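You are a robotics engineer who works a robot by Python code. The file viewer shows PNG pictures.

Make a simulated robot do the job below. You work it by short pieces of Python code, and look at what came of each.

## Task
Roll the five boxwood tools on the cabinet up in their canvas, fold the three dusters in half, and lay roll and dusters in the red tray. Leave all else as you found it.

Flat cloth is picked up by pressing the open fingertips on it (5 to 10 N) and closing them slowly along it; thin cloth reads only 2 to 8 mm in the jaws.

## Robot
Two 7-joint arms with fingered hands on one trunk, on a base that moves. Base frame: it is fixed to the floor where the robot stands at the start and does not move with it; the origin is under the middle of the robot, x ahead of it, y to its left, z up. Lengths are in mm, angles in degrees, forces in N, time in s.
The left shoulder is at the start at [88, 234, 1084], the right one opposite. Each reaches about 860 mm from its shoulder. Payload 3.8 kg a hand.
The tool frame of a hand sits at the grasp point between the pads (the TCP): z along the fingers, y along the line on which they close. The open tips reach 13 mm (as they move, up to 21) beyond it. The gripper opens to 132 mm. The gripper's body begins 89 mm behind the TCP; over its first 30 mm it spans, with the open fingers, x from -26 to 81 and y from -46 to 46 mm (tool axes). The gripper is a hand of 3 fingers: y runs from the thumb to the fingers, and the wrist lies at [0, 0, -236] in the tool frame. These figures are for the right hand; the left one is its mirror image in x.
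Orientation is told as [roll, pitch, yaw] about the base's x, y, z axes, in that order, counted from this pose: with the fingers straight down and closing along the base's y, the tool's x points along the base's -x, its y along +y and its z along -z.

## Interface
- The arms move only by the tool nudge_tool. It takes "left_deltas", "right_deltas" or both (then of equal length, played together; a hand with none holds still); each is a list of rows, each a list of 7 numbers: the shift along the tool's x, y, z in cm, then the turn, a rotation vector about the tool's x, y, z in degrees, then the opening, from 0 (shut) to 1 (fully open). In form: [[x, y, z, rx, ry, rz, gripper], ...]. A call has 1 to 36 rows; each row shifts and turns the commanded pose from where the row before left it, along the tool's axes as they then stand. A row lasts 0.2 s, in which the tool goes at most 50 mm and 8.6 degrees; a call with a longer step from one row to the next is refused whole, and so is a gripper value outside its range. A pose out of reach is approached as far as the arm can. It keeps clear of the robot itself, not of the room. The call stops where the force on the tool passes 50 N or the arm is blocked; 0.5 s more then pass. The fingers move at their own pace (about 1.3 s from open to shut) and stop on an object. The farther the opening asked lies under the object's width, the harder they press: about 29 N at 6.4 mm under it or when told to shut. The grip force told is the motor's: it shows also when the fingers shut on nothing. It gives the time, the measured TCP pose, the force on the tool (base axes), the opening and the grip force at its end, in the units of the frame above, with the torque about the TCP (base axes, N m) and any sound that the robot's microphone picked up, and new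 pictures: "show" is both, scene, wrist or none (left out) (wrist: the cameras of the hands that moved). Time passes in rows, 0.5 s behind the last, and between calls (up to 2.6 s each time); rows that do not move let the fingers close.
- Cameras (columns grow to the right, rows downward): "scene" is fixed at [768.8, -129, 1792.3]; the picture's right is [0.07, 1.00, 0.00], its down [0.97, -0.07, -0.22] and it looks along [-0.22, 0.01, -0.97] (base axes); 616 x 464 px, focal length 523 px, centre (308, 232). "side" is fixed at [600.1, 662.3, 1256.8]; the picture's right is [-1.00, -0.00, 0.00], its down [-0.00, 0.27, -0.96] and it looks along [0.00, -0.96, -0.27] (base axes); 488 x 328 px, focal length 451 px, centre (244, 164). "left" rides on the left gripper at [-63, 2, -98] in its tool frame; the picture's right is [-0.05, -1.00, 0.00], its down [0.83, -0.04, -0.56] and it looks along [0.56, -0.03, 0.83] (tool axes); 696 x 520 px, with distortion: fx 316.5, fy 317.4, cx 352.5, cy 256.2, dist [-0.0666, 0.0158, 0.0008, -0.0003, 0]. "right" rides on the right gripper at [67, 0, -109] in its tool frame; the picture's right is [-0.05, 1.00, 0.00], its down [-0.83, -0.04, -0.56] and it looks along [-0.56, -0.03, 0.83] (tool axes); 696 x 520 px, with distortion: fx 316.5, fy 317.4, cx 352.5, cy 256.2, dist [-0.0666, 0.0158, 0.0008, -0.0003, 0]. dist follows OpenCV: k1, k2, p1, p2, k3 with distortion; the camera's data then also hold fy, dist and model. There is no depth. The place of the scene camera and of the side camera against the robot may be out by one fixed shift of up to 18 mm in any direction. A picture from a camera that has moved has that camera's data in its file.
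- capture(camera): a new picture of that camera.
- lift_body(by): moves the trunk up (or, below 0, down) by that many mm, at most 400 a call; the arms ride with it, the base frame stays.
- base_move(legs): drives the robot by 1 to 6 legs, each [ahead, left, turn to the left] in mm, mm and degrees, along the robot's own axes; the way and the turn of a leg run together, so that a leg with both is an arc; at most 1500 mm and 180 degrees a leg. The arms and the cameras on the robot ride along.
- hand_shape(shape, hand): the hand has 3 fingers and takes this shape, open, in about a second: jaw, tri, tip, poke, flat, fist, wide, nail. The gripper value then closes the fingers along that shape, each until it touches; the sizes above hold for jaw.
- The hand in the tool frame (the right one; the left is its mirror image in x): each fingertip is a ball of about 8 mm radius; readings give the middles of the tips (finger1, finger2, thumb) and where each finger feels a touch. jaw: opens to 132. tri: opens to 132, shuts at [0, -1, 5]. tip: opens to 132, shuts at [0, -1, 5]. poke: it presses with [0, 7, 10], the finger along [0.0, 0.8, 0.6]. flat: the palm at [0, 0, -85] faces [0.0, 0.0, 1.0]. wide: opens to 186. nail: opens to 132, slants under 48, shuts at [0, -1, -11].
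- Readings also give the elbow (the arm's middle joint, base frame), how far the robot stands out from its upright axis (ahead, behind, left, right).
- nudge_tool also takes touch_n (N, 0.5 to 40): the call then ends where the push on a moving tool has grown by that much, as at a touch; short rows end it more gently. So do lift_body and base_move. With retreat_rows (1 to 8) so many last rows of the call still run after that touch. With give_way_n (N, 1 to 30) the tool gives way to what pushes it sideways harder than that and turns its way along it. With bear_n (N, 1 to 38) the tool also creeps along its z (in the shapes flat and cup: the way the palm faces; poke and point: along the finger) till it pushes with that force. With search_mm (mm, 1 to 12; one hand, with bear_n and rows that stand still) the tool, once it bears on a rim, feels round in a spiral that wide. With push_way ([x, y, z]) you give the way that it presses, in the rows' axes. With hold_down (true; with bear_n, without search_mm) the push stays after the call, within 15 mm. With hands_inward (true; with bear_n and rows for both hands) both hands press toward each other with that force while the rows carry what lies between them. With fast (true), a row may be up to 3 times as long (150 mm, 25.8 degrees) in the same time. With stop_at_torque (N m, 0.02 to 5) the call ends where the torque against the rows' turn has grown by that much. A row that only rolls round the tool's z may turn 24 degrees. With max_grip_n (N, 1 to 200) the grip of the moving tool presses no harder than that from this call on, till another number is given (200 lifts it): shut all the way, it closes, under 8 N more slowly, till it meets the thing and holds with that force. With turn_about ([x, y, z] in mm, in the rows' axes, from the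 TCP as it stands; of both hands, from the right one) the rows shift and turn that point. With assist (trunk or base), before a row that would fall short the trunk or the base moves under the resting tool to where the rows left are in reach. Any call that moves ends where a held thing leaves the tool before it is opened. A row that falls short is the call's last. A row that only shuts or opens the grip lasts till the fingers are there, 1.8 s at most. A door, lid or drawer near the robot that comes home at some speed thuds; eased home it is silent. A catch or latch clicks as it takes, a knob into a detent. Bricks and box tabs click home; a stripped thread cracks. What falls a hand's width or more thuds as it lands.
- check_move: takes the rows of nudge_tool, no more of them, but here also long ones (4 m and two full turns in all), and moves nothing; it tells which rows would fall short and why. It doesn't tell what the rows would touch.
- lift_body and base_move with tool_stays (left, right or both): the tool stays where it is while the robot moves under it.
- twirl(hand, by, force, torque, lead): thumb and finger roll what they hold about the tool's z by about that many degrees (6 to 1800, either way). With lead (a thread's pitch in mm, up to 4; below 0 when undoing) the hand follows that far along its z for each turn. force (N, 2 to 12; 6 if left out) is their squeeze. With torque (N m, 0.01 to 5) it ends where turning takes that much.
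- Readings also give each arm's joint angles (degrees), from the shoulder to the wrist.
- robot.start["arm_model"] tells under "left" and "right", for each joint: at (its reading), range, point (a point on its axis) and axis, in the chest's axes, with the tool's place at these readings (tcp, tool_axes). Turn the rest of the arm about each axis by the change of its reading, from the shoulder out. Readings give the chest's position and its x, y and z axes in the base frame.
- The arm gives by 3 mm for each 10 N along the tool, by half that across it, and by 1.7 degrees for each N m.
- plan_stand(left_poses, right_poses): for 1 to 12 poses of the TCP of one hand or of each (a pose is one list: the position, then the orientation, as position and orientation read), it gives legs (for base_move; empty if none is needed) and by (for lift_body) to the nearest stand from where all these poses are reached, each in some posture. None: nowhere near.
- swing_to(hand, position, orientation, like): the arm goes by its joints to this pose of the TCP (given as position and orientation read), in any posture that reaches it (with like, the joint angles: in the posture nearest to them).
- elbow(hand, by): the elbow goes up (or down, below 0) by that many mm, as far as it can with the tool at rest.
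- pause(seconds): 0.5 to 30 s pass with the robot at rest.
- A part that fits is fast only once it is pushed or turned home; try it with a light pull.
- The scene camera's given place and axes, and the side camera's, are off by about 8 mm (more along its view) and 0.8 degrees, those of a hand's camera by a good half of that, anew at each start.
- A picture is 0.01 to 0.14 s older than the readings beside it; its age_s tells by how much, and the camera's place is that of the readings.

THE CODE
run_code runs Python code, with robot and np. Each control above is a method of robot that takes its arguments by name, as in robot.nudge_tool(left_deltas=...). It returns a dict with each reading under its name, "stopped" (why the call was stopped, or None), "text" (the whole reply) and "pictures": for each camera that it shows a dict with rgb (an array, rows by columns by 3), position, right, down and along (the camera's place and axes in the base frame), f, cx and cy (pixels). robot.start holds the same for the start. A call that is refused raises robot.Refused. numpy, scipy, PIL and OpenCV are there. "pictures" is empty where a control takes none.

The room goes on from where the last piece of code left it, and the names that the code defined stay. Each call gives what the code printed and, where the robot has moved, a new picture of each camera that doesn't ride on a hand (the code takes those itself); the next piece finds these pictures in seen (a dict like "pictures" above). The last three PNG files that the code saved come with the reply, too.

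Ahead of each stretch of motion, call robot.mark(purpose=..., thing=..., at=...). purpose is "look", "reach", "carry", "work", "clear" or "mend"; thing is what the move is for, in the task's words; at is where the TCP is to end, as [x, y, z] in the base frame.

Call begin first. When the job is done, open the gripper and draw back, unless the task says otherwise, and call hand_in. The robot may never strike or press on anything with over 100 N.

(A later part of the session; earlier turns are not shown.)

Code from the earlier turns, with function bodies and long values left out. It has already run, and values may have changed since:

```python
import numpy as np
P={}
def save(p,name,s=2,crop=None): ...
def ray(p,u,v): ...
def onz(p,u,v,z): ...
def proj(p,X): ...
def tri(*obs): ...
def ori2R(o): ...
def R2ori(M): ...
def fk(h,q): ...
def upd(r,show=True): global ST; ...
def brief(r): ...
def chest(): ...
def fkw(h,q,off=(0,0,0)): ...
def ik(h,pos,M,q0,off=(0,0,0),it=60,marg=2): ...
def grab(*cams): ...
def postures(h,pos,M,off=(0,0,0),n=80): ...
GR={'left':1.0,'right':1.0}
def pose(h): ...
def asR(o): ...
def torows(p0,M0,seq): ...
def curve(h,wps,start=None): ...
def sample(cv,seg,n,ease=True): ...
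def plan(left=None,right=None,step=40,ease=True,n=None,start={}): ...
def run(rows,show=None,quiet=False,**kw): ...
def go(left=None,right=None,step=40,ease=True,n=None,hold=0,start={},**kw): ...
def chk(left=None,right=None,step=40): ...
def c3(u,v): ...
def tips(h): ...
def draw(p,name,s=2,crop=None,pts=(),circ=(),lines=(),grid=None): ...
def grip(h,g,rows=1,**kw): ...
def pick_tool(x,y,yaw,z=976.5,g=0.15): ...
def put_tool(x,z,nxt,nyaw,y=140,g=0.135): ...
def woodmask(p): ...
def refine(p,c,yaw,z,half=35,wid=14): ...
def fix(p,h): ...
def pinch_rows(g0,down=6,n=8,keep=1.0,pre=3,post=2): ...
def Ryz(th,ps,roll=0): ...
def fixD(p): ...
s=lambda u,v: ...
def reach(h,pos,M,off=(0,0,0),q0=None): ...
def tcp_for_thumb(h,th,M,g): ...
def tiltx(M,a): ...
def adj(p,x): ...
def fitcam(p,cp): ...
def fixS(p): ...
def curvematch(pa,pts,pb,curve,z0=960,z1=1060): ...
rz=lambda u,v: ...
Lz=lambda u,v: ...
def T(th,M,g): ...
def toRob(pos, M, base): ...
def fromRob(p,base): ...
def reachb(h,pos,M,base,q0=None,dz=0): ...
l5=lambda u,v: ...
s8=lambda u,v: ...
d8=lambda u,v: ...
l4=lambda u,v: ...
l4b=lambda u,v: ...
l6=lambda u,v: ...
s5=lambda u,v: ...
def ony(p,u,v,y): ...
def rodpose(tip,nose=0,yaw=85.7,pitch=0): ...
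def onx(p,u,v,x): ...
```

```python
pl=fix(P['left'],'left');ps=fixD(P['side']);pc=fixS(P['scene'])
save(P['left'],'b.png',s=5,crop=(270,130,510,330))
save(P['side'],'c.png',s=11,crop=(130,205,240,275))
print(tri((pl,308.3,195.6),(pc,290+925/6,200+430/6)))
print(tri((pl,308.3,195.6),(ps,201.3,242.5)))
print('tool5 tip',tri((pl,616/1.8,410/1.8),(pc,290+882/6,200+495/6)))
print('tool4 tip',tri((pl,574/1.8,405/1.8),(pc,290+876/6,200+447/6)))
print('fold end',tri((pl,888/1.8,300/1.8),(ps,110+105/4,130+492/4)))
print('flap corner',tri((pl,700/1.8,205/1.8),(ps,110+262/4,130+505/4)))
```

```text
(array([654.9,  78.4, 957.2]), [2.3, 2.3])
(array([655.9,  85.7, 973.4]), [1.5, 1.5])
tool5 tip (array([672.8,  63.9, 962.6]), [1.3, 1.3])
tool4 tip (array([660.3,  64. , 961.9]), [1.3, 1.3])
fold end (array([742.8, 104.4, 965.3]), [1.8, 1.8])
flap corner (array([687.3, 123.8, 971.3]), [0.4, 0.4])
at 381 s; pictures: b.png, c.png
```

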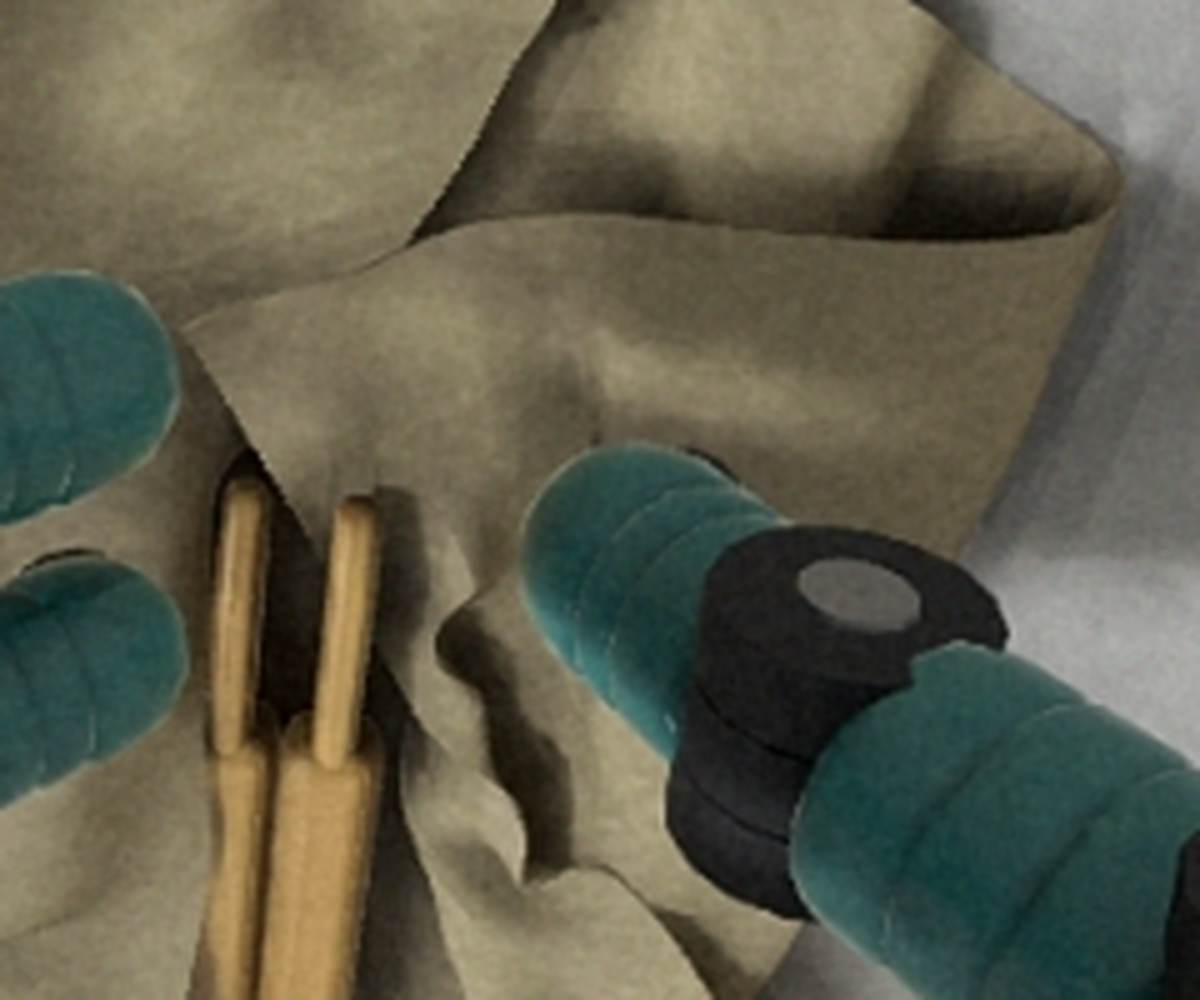

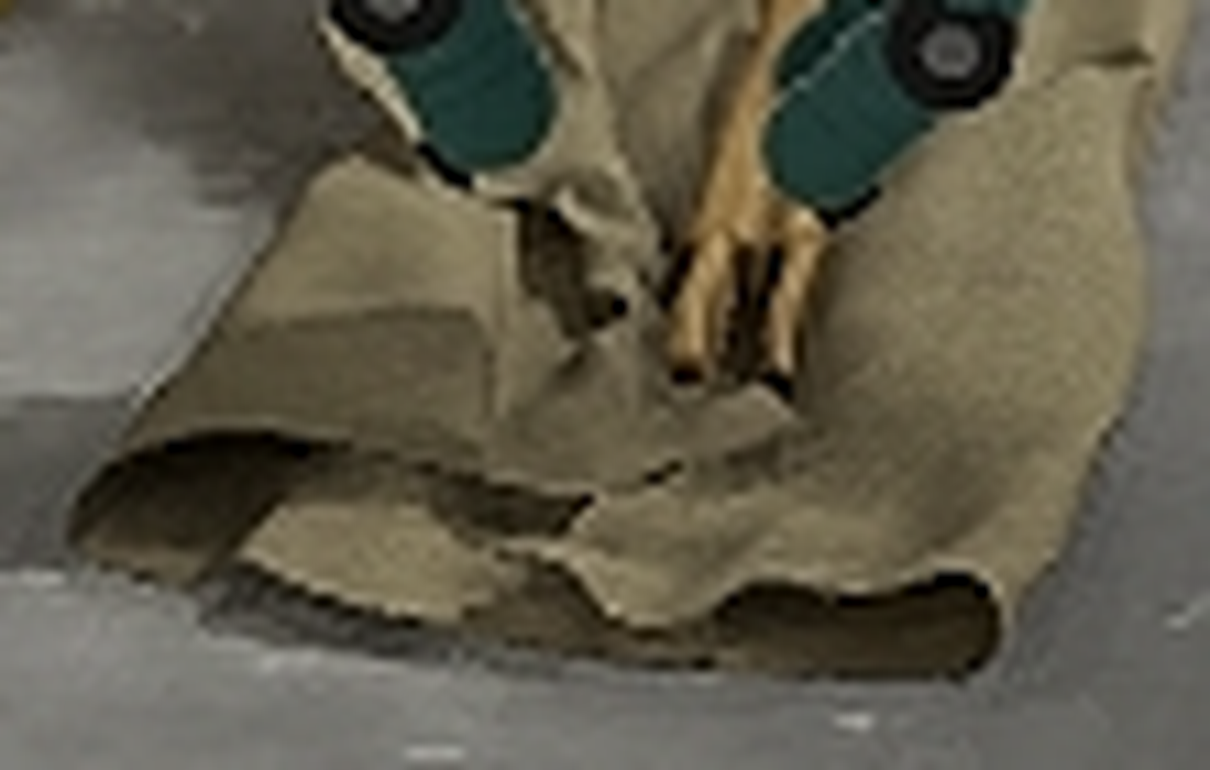

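```python
robot.mark(purpose="mend",thing="canvas (outer layer's left corner)",at=[665,87,977])
r=go(left=[([665,87,990],Ryz(0,92),0.2)],quiet=True)
r=go(left=[([665,87,976],Ryz(0,92),0.2)],step=4,ease=False,touch_n=1.5,show='wrist')
grab('side')
save(P['left'],'b.png',s=4,crop=(220,110,520,350))
save(P['side'],'c.png',s=11,crop=(130,205,240,275))
```

```text
t 382.9 stopped: stopped in row 4 (left hand): the force on the tool changed by as much as was asked; the commanded pose now lies on the row's line, as far along as the tool got
  left [664.7, 86.0, 979.9] [0.1, 0.0, 92.1] F [0.0, -0.2, -0.1] w 26.0 gf 0.0 q [117.7, 28.9, -95.2, 93.3, 110.7, -70.9, -95.2]
  right [752.1, -118.6, 1054.7] [0.2, -0.3, -97.0] F [0.3, 0.0, 0.0] w 0.2 gf 10.3 q [116.5, 70.1, -100.8, 94.0, 113.0, -81.2, 49.3]
at 383 s; pictures: scene, side, b.png, c.png
```

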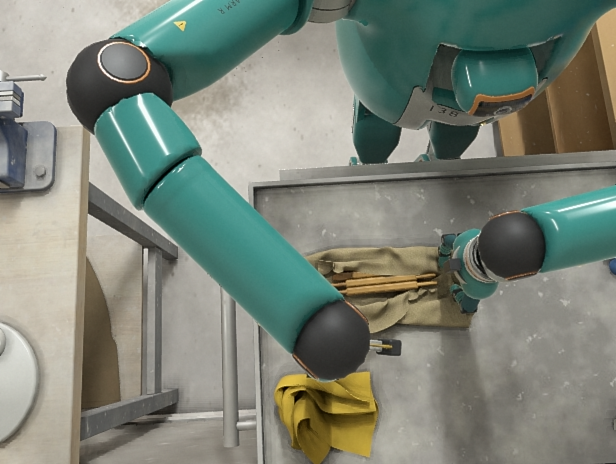

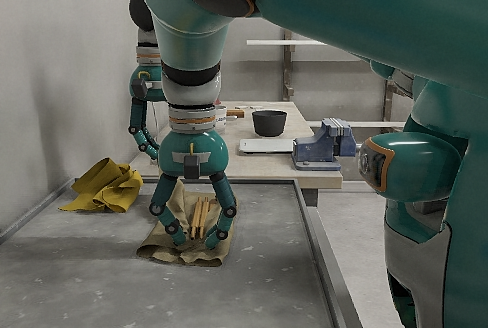

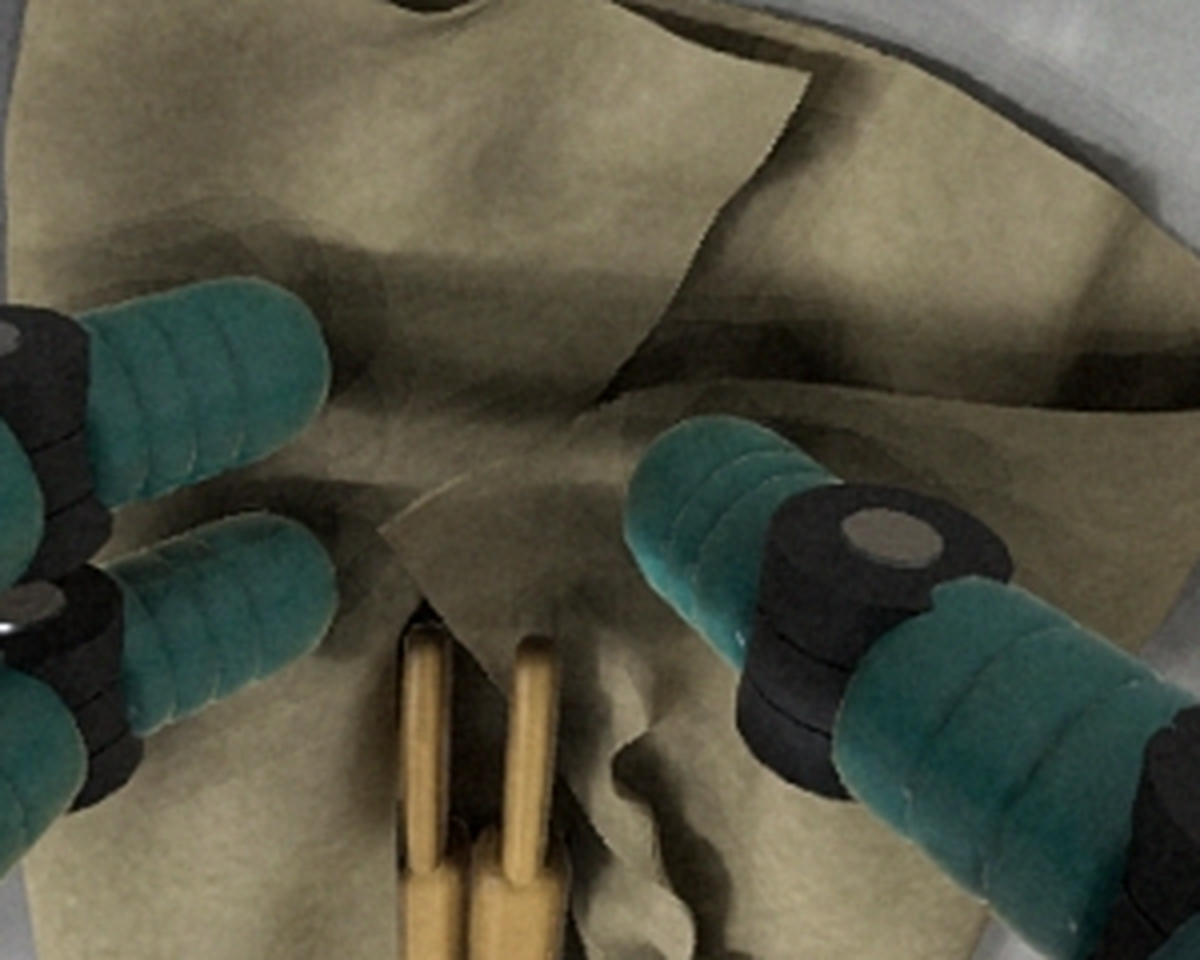

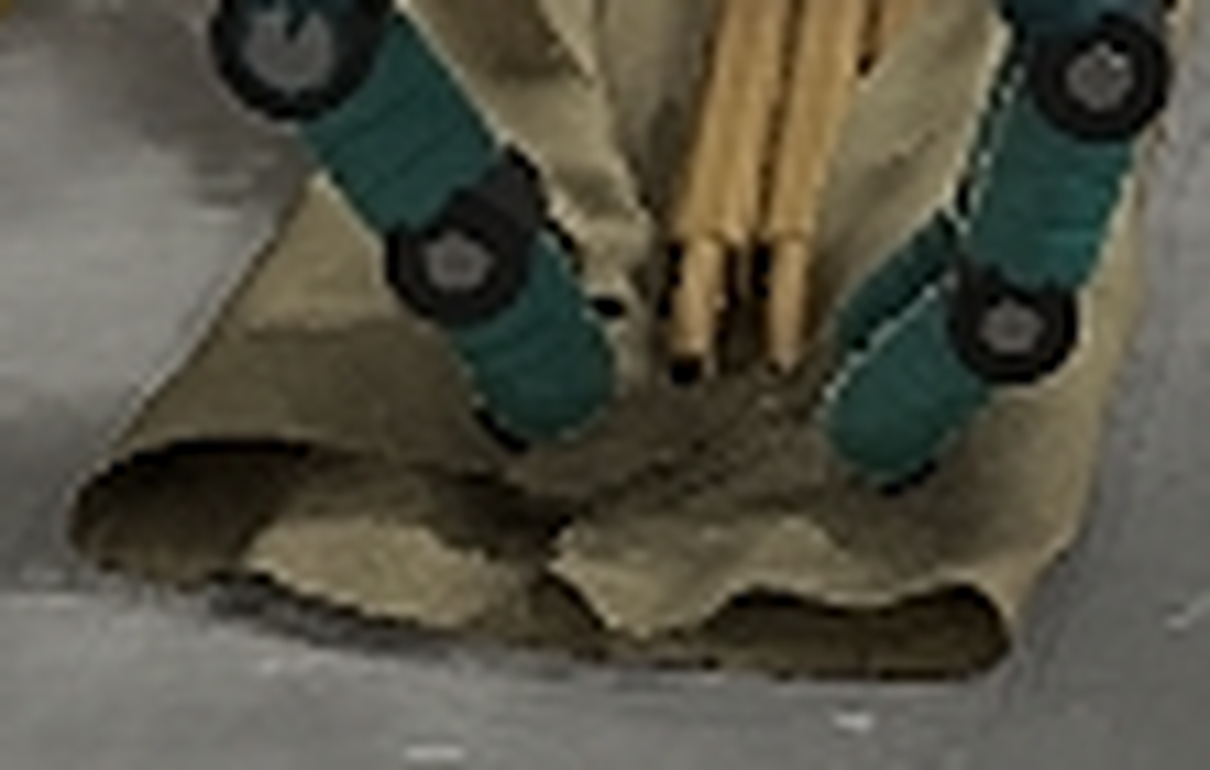

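```python
robot.mark(purpose="mend",thing="canvas (outer layer's left corner)",at=[654,86,990])
rows=pinch_rows(0.2,down=2,n=8,keep=0.85,pre=2,post=2)
r=run({'left':rows},bear_n=2.5,max_grip_n=10,show='wrist')
save(P['left'],'a.png',s=4,crop=(220,110,520,350))
p,M=pose('left')
r=go(left=[(p+[2,4,16],Ryz(0,92),0)],step=6,show='wrist')
grab('side')
save(P['left'],'b.png',s=3,crop=(150,60,560,400))
save(P['side'],'c.png',s=11,crop=(130,205,240,275))
```

```text
t 386.4 stopped: None
  left [653.0, 86.1, 972.9] [0.1, 0.1, 92.1] F [0.2, 0.2, 2.7] w 0.0 gf 10.4 q [117.3, 29.0, -95.3, 95.9, 109.5, -69.9, -92.8]
  right [752.1, -118.6, 1054.7] [0.2, -0.3, -97.0] F [0.3, 0.1, -0.1] w 0.2 gf 10.4 q [116.5, 70.1, -100.8, 94.0, 113.0, -81.2, 49.3]
t 388.3 stopped: stopped in row 4 (left hand): the held thing left the tool; the commanded pose is now the measured one
  left [655.4, 89.3, 984.1] [0.1, 0.0, 92.1] F [0.1, 0.1, -0.1] w 0.0 gf 10.2 q [117.8, 30.0, -94.4, 95.9, 110.2, -71.2, -93.4]
  right [752.2, -118.8, 1055.1] [0.2, -0.3, -97.0] F [0.1, 0.1, -0.2] w 0.2 gf 10.0 q [116.5, 70.1, -100.8, 94.0, 113.0, -81.3, 49.4]
at 388 s; pictures: scene, side, a.png, b.png, c.png
```

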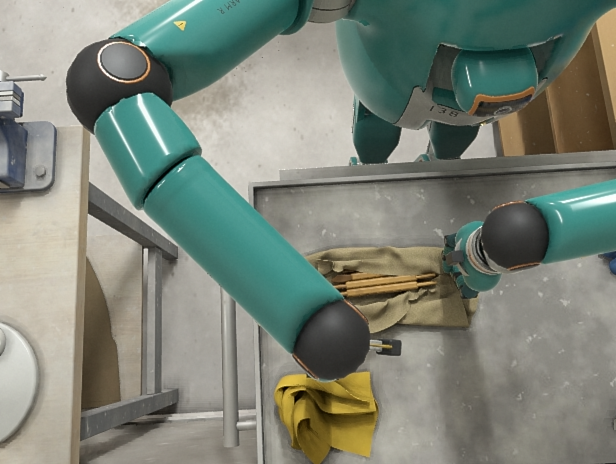

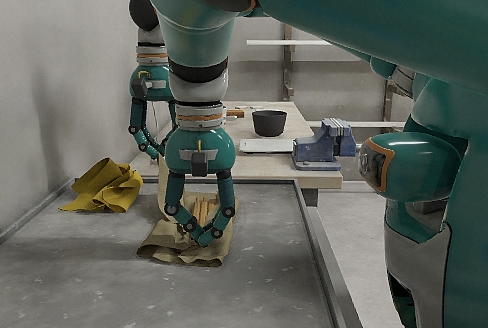

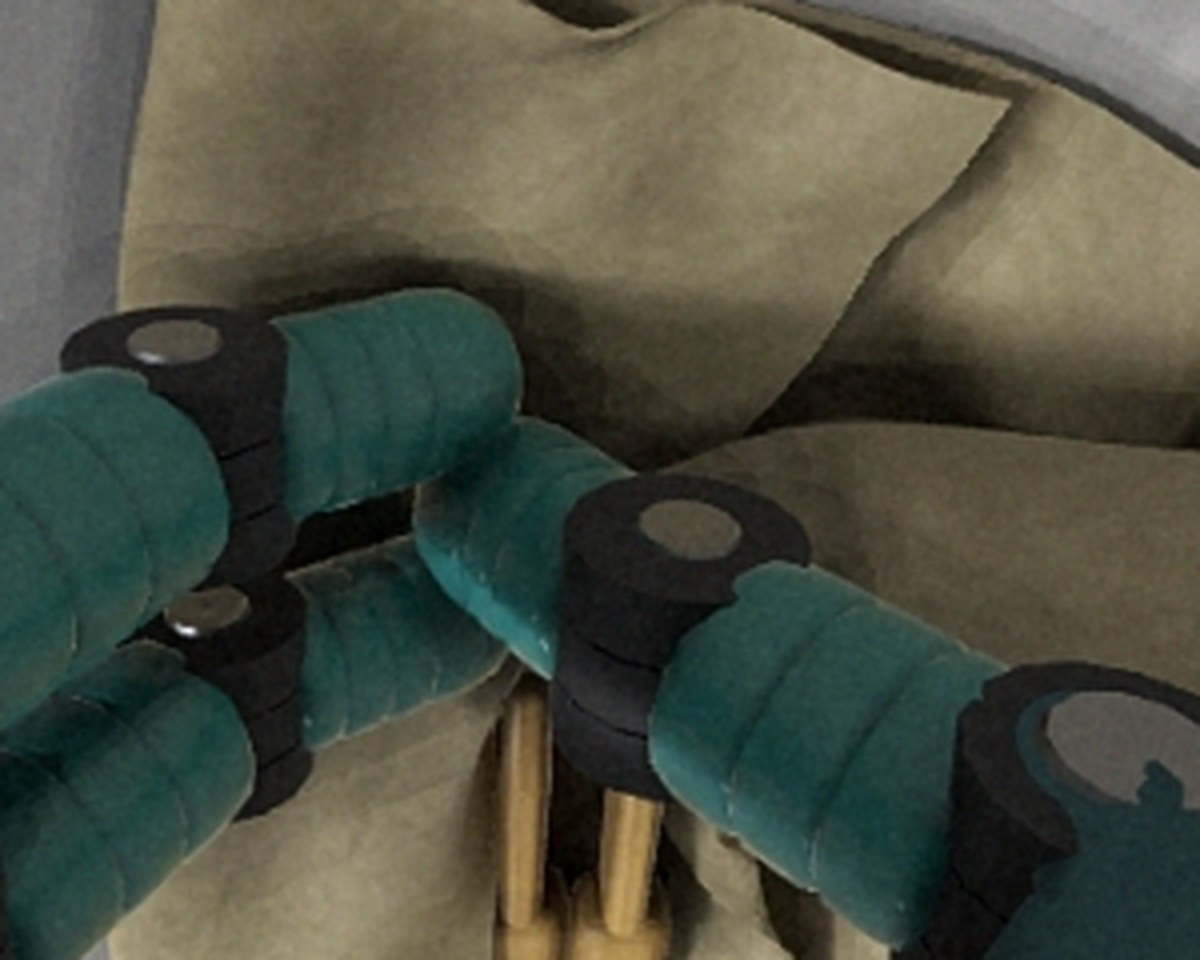

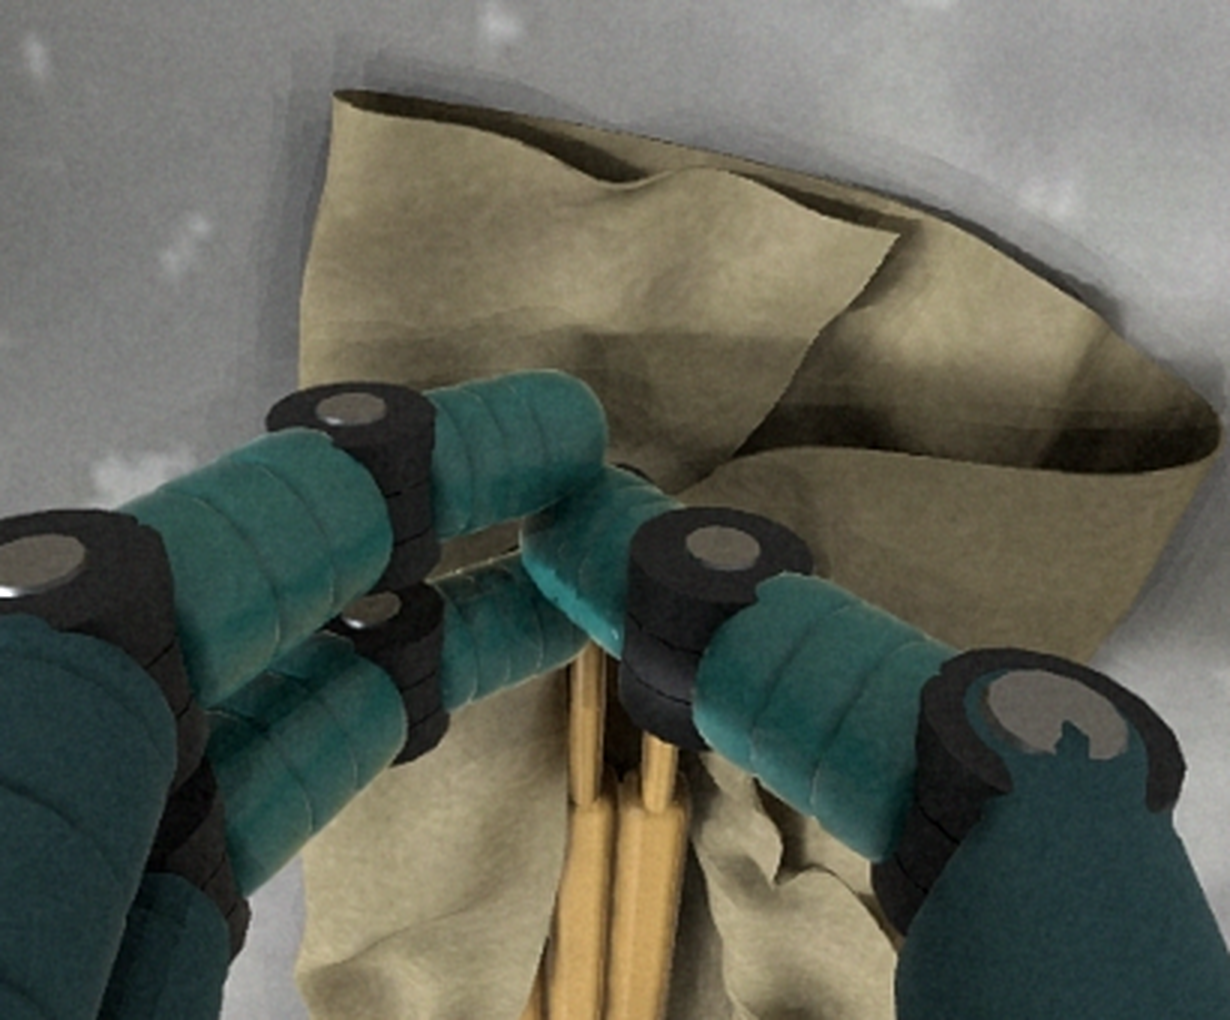

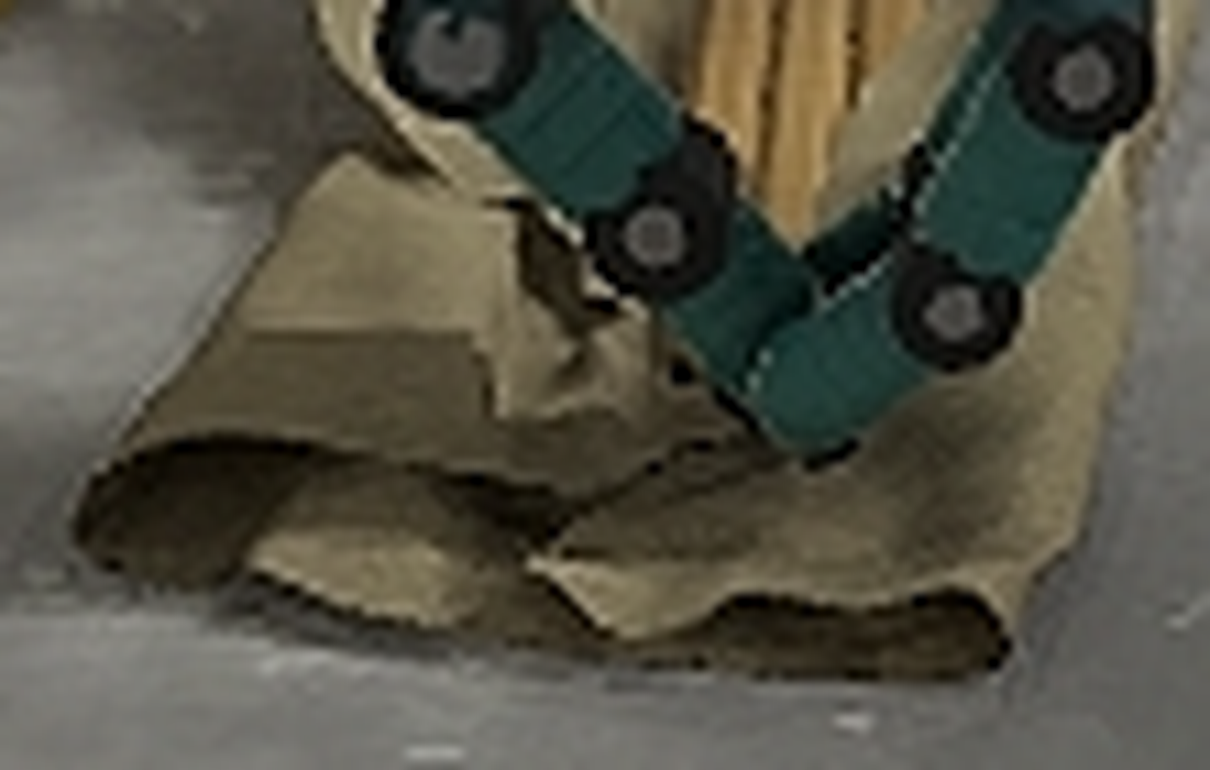

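```python
robot.mark(purpose="mend",thing="canvas (outer layer's left corner)",at=[670,85,977])
M=Ryz(3.5,92)
r=go(left=[([662,86,987],Ryz(2,92),0.15),([669,85,985],M,0.26),([669,85,978],M,0.26)],n=6,show='wrist')
print(tips('left'))
grab('side')
save(P['left'],'b.png',s=4,crop=(220,110,520,350))
save(P['side'],'c.png',s=11,crop=(130,205,240,275))
```

```text
t 390.2 stopped: None
  left [669.1, 84.9, 978.0] [3.3, 0.1, 92.0] F [0.0, -0.1, 0.3] w 34.5 gf 0.0 q [115.2, 28.1, -93.4, 89.2, 112.5, -73.7, -98.8]
  right [752.1, -118.6, 1055.2] [0.2, -0.3, -97.0] F [0.2, 0.0, -0.2] w 0.2 gf 10.1 q [116.5, 70.1, -100.8, 94.0, 113.0, -81.3, 49.3]
[[643.24616647  96.2986331  974.53727628]
 [644.19851041  72.21757504 974.77325036]
 [694.55322391  86.08104013 973.42522824]]
at 390 s; pictures: scene, side, b.png, c.png
```

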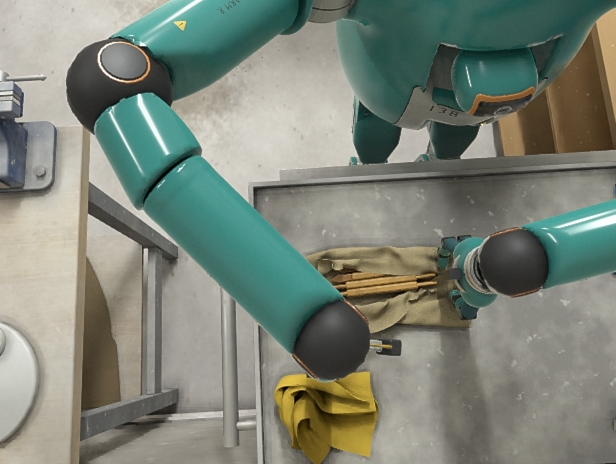

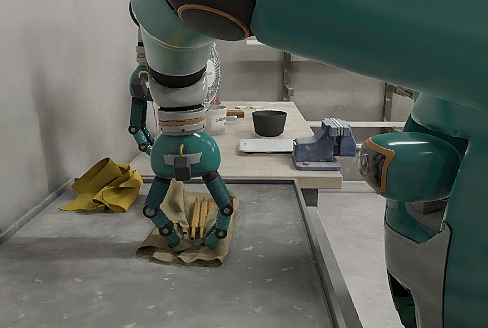

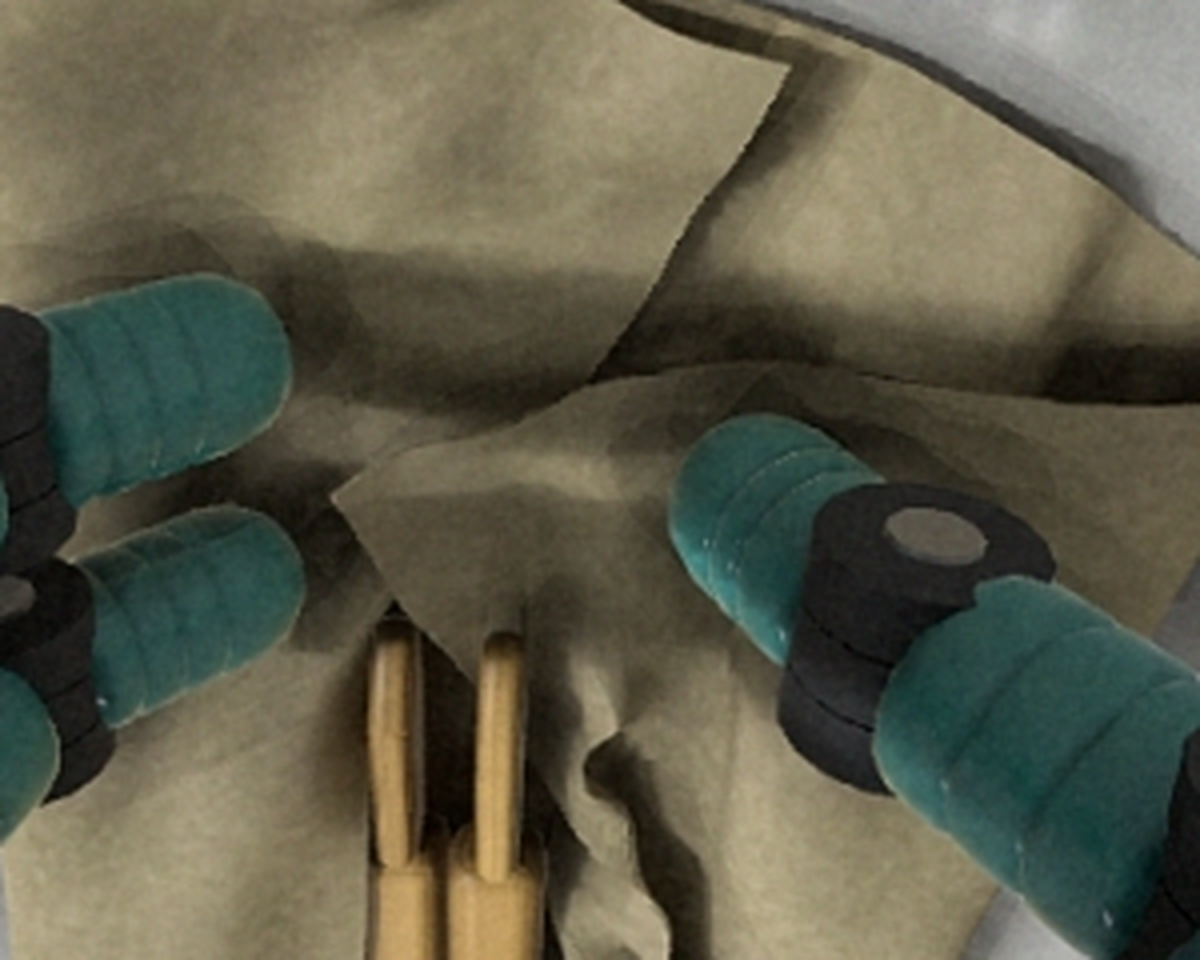

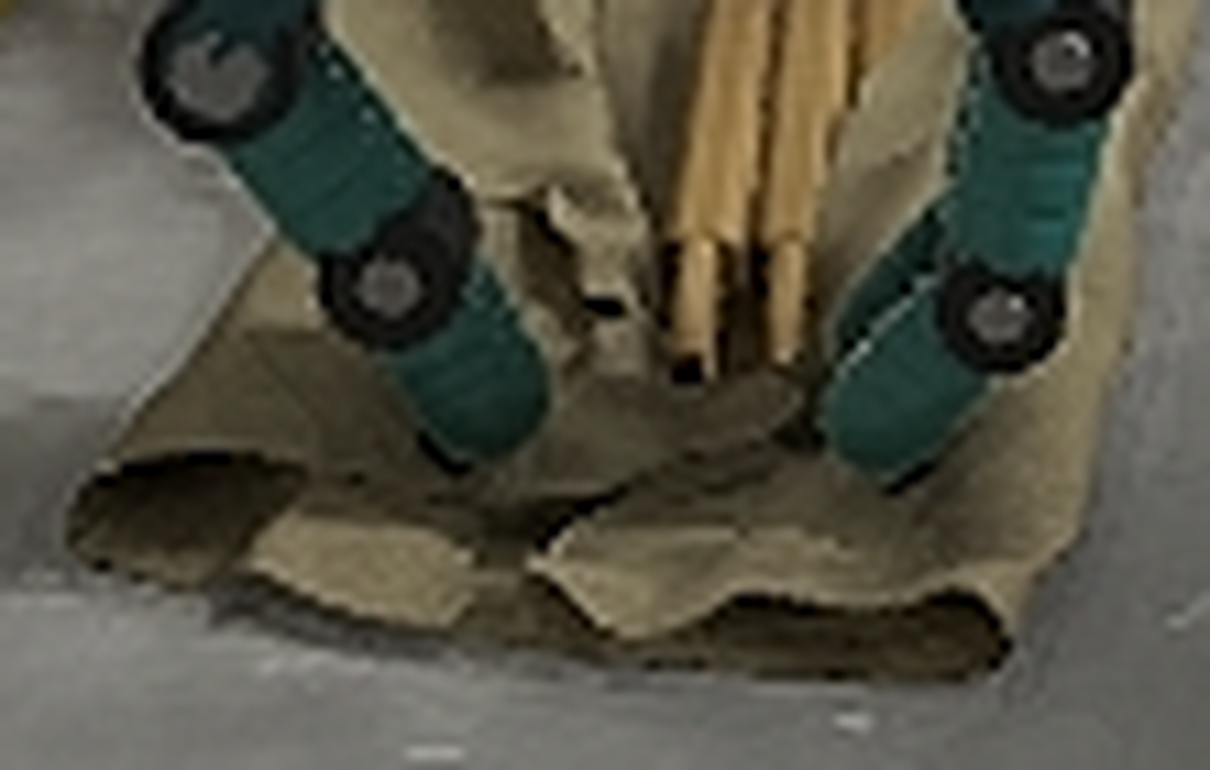

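```python
robot.mark(purpose="mend",thing="canvas (outer layer's left corner)",at=[670,88,974])
rows=pinch_rows(0.26,down=3,n=9,keep=0.0,pre=2,post=2)
# first row: 2.5 mm toward +y (tool -x) and a little more tilt
M=pose('left')[1];d=M.T@np.array([0,3.0,0]);w=M.T@np.array([0,1.5,0])
rows[0]=[d[0]/10,d[1]/10,0.1,w[0],w[1],w[2],0.26]
r=run({'left':rows},bear_n=4.5,max_grip_n=10,show='wrist')
save(P['left'],'a.png',s=4,crop=(220,110,520,350))
grab('side');save(P['side'],'c.png',s=11,crop=(130,205,240,275))
```

```text
t 394.7 stopped: None
  left [667.9, 87.3, 972.5] [4.8, 0.2, 92.0] F [-0.4, 0.3, 5.7] w 4.6 gf 10.4 q [113.9, 28.2, -93.1, 88.5, 113.0, -74.1, -99.9]
  right [751.8, -118.6, 1055.2] [0.2, -0.3, -97.0] F [0.4, 0.1, -0.1] w 0.0 gf 9.4 q [116.5, 70.1, -100.8, 94.0, 113.0, -81.3, 49.3]
at 395 s; pictures: scene, side, a.png, c.png
```

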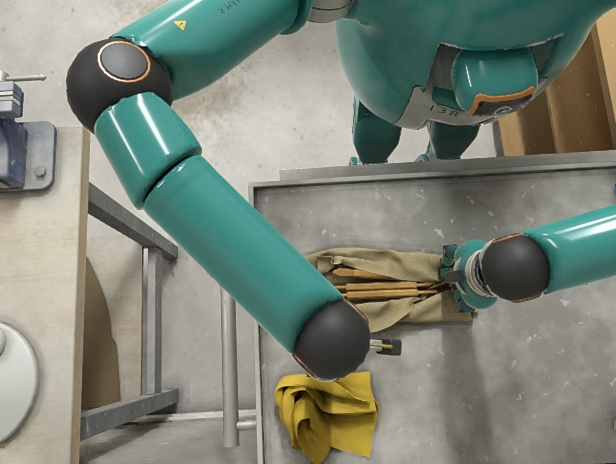

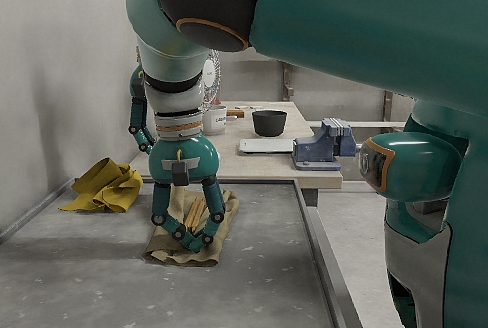

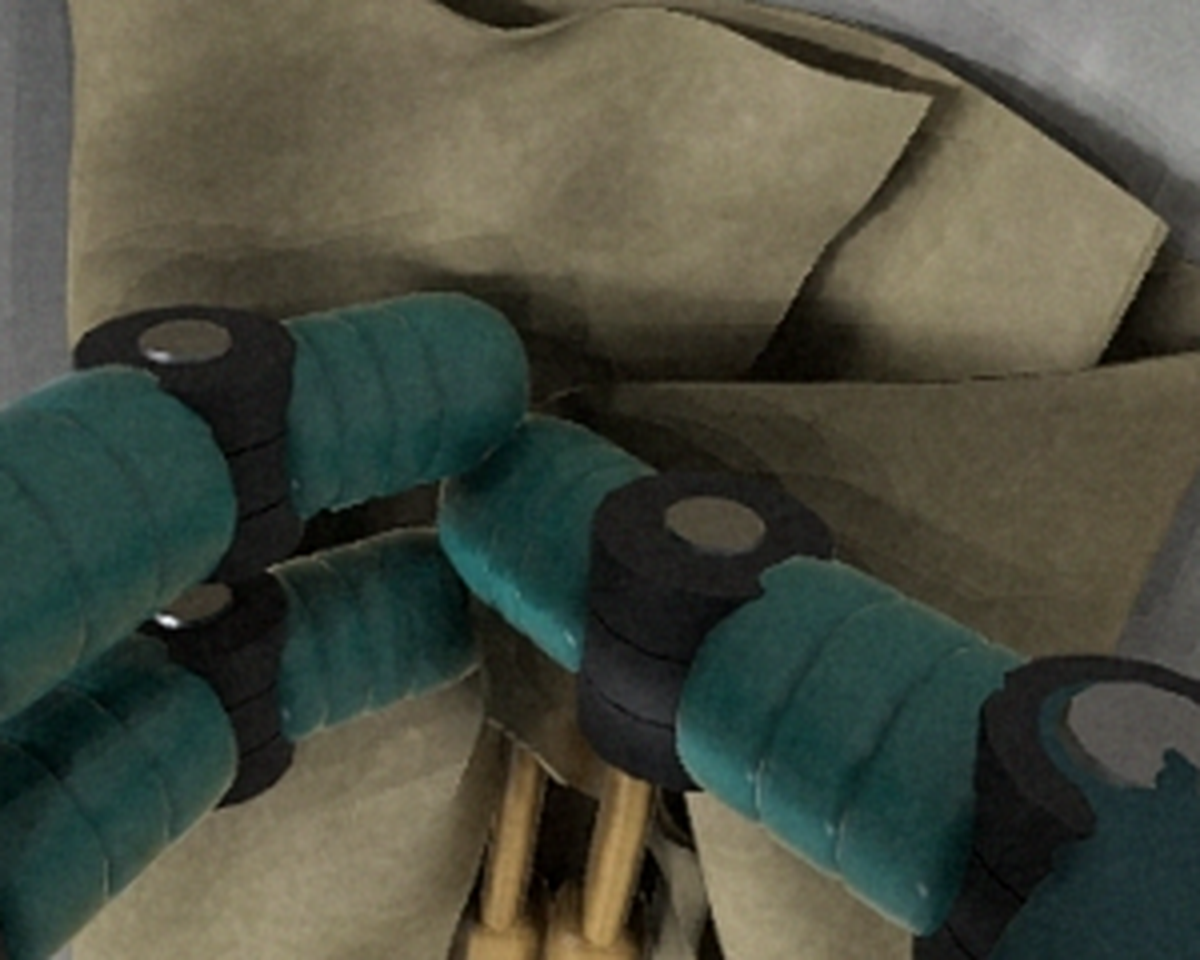

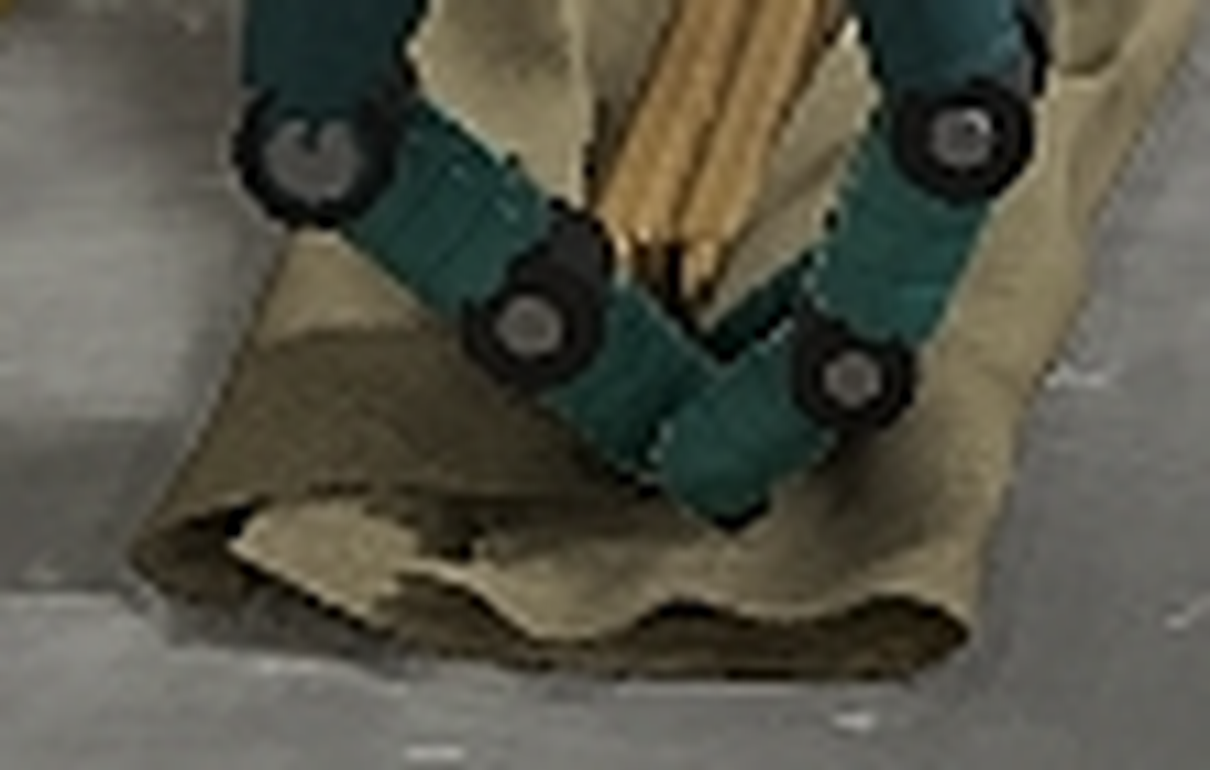

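```python
robot.mark(purpose="mend",thing="canvas (outer layer's left corner)",at=[670,92,992])
r=go(left=[([670,92,992],Ryz(3,92),0)],step=6,show='both')
grab('side')
save(P['left'],'b.png',s=3,crop=(150,60,560,400))
save(P['side'],'c.png',s=11,crop=(130,205,240,275))
draw(fixS(P['scene']),'a.png',s=6,crop=(290,200,520,350))
```

```text
t 397.0 stopped: None
  left [670.6, 92.3, 990.7] [3.2, -0.2, 92.0] F [0.0, -0.3, -0.3] w 0.0 gf 4.7 q [115.6, 29.7, -92.2, 89.9, 112.8, -75.5, -99.1]
  right [752.2, -118.7, 1055.3] [0.2, -0.3, -97.0] F [0.3, 0.0, 0.1] w 0.0 gf 9.9 q [116.5, 70.1, -100.8, 94.0, 113.0, -81.3, 49.4]
at 397 s; pictures: scene, side, b.png, c.png, a.png
```

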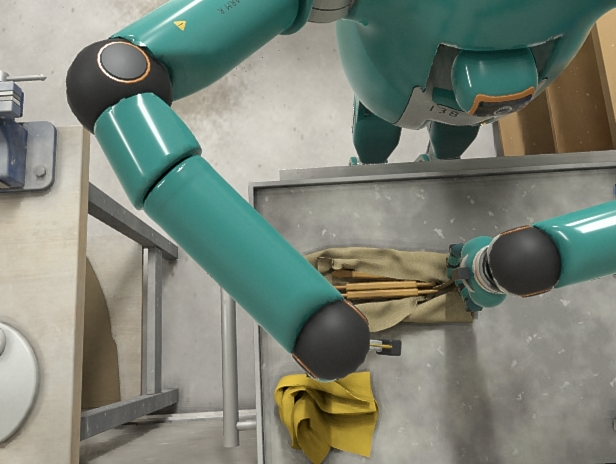

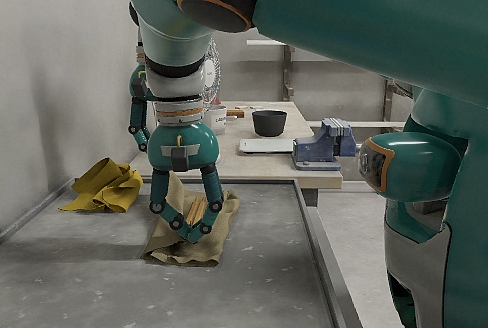

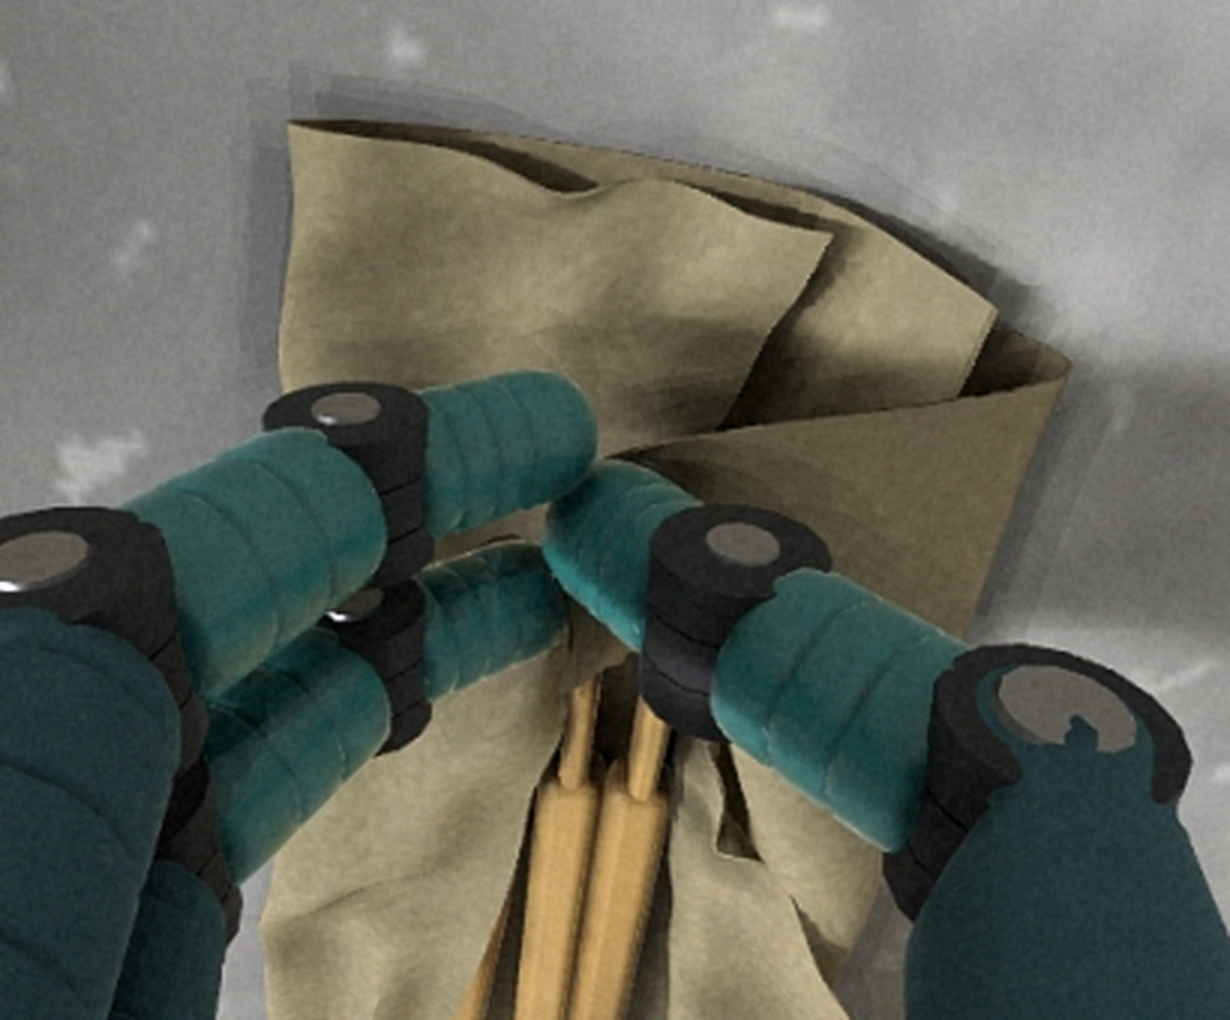

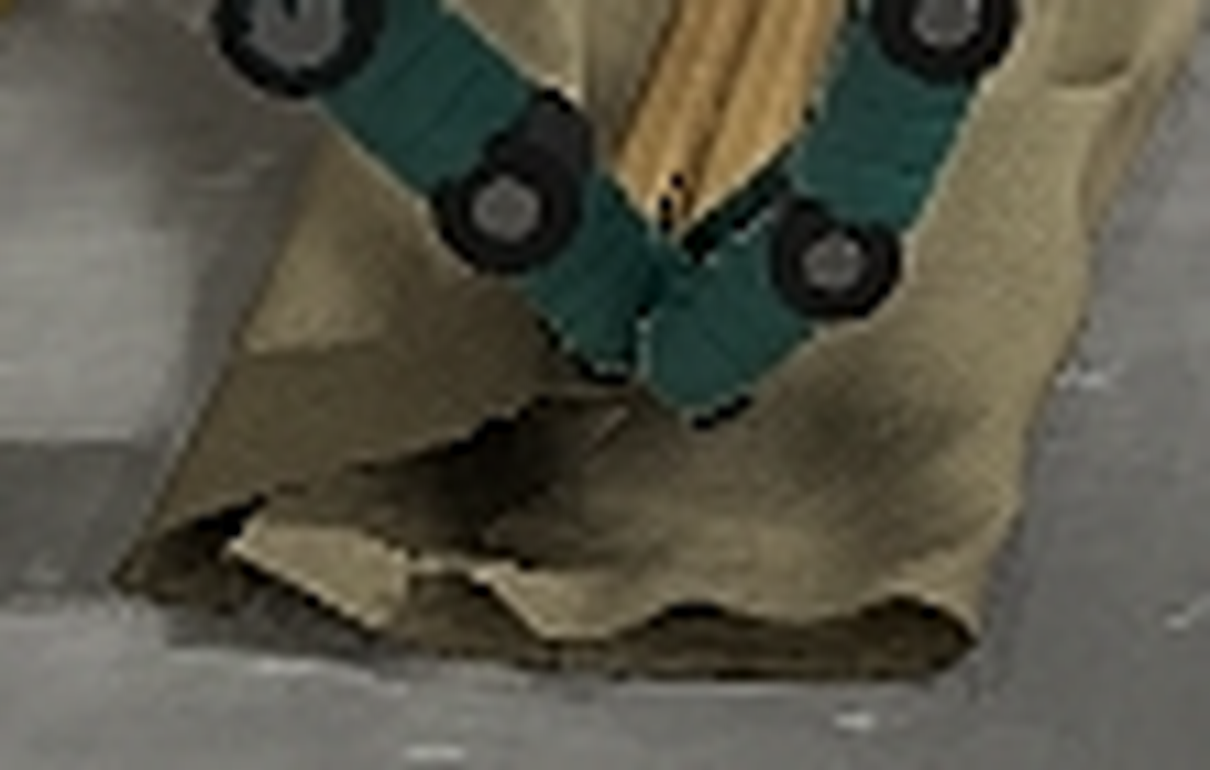

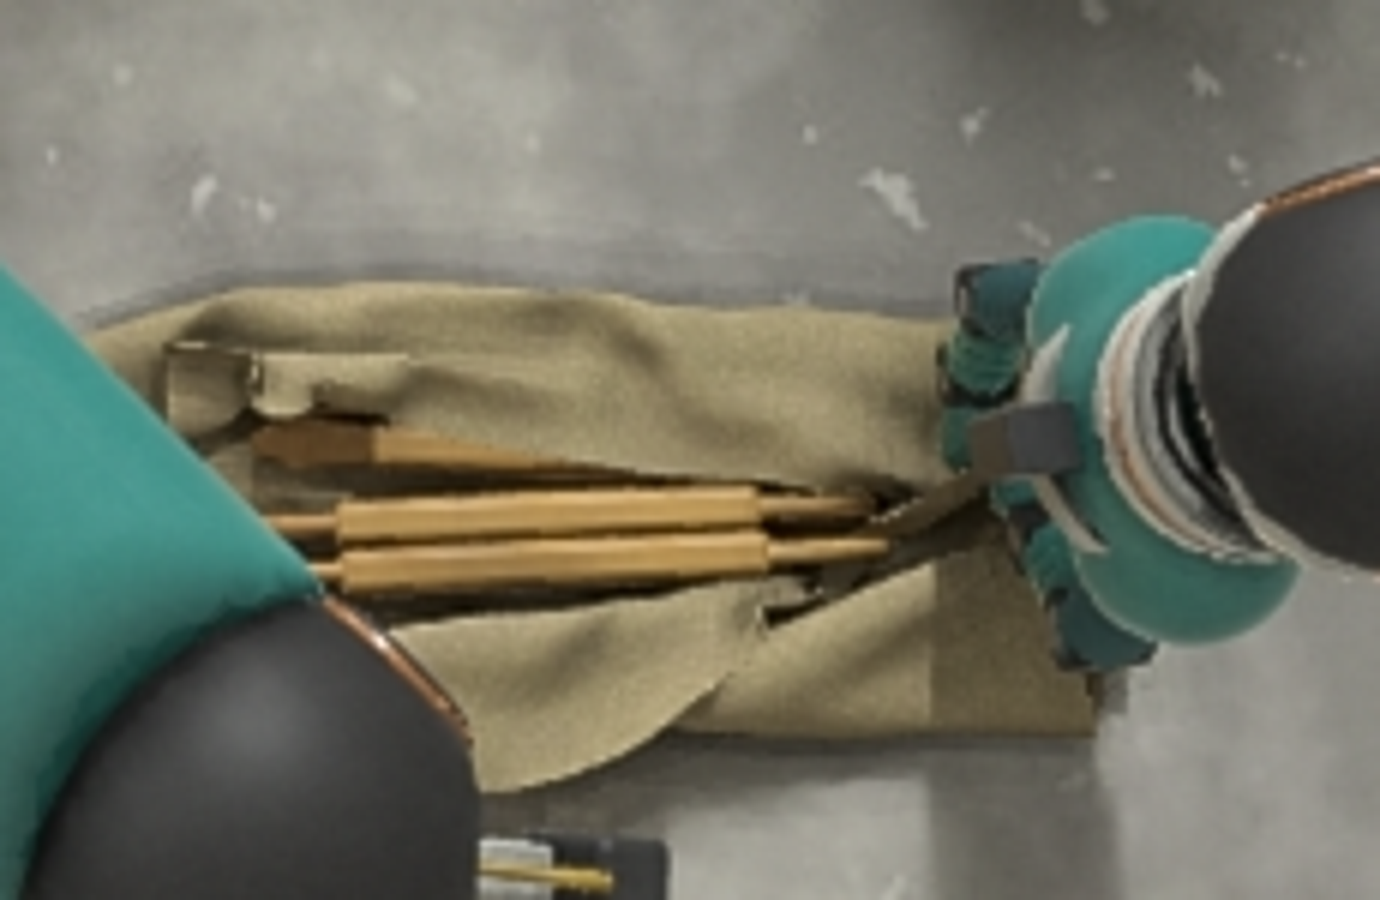

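```python
robot.mark(purpose="mend",thing="canvas (outer layer's left corner)",at=[690,104,1004])
r=go(left=[([690,104,1004],Ryz(2,92),0)],step=7,show='both')
grab('side')
save(P['left'],'b.png',s=3,crop=(150,60,560,400))
save(P['side'],'c.png',s=11,crop=(130,205,240,275))
draw(fixS(P['scene']),'a.png',s=6,crop=(290,200,520,350))
```

```text
t 398.7 stopped: None
  left [690.0, 104.5, 1003.4] [2.2, -0.6, 92.1] F [-0.1, -0.3, -0.3] w 0.0 gf 4.5 q [115.9, 31.2, -91.8, 87.8, 112.6, -77.5, -102.0]
  right [752.1, -118.7, 1055.2] [0.2, -0.3, -97.0] F [0.4, 0.1, 0.1] w 0.0 gf 9.3 q [116.5, 70.1, -100.8, 94.0, 113.0, -81.3, 49.3]
at 399 s; pictures: scene, side, b.png, c.png, a.png
```

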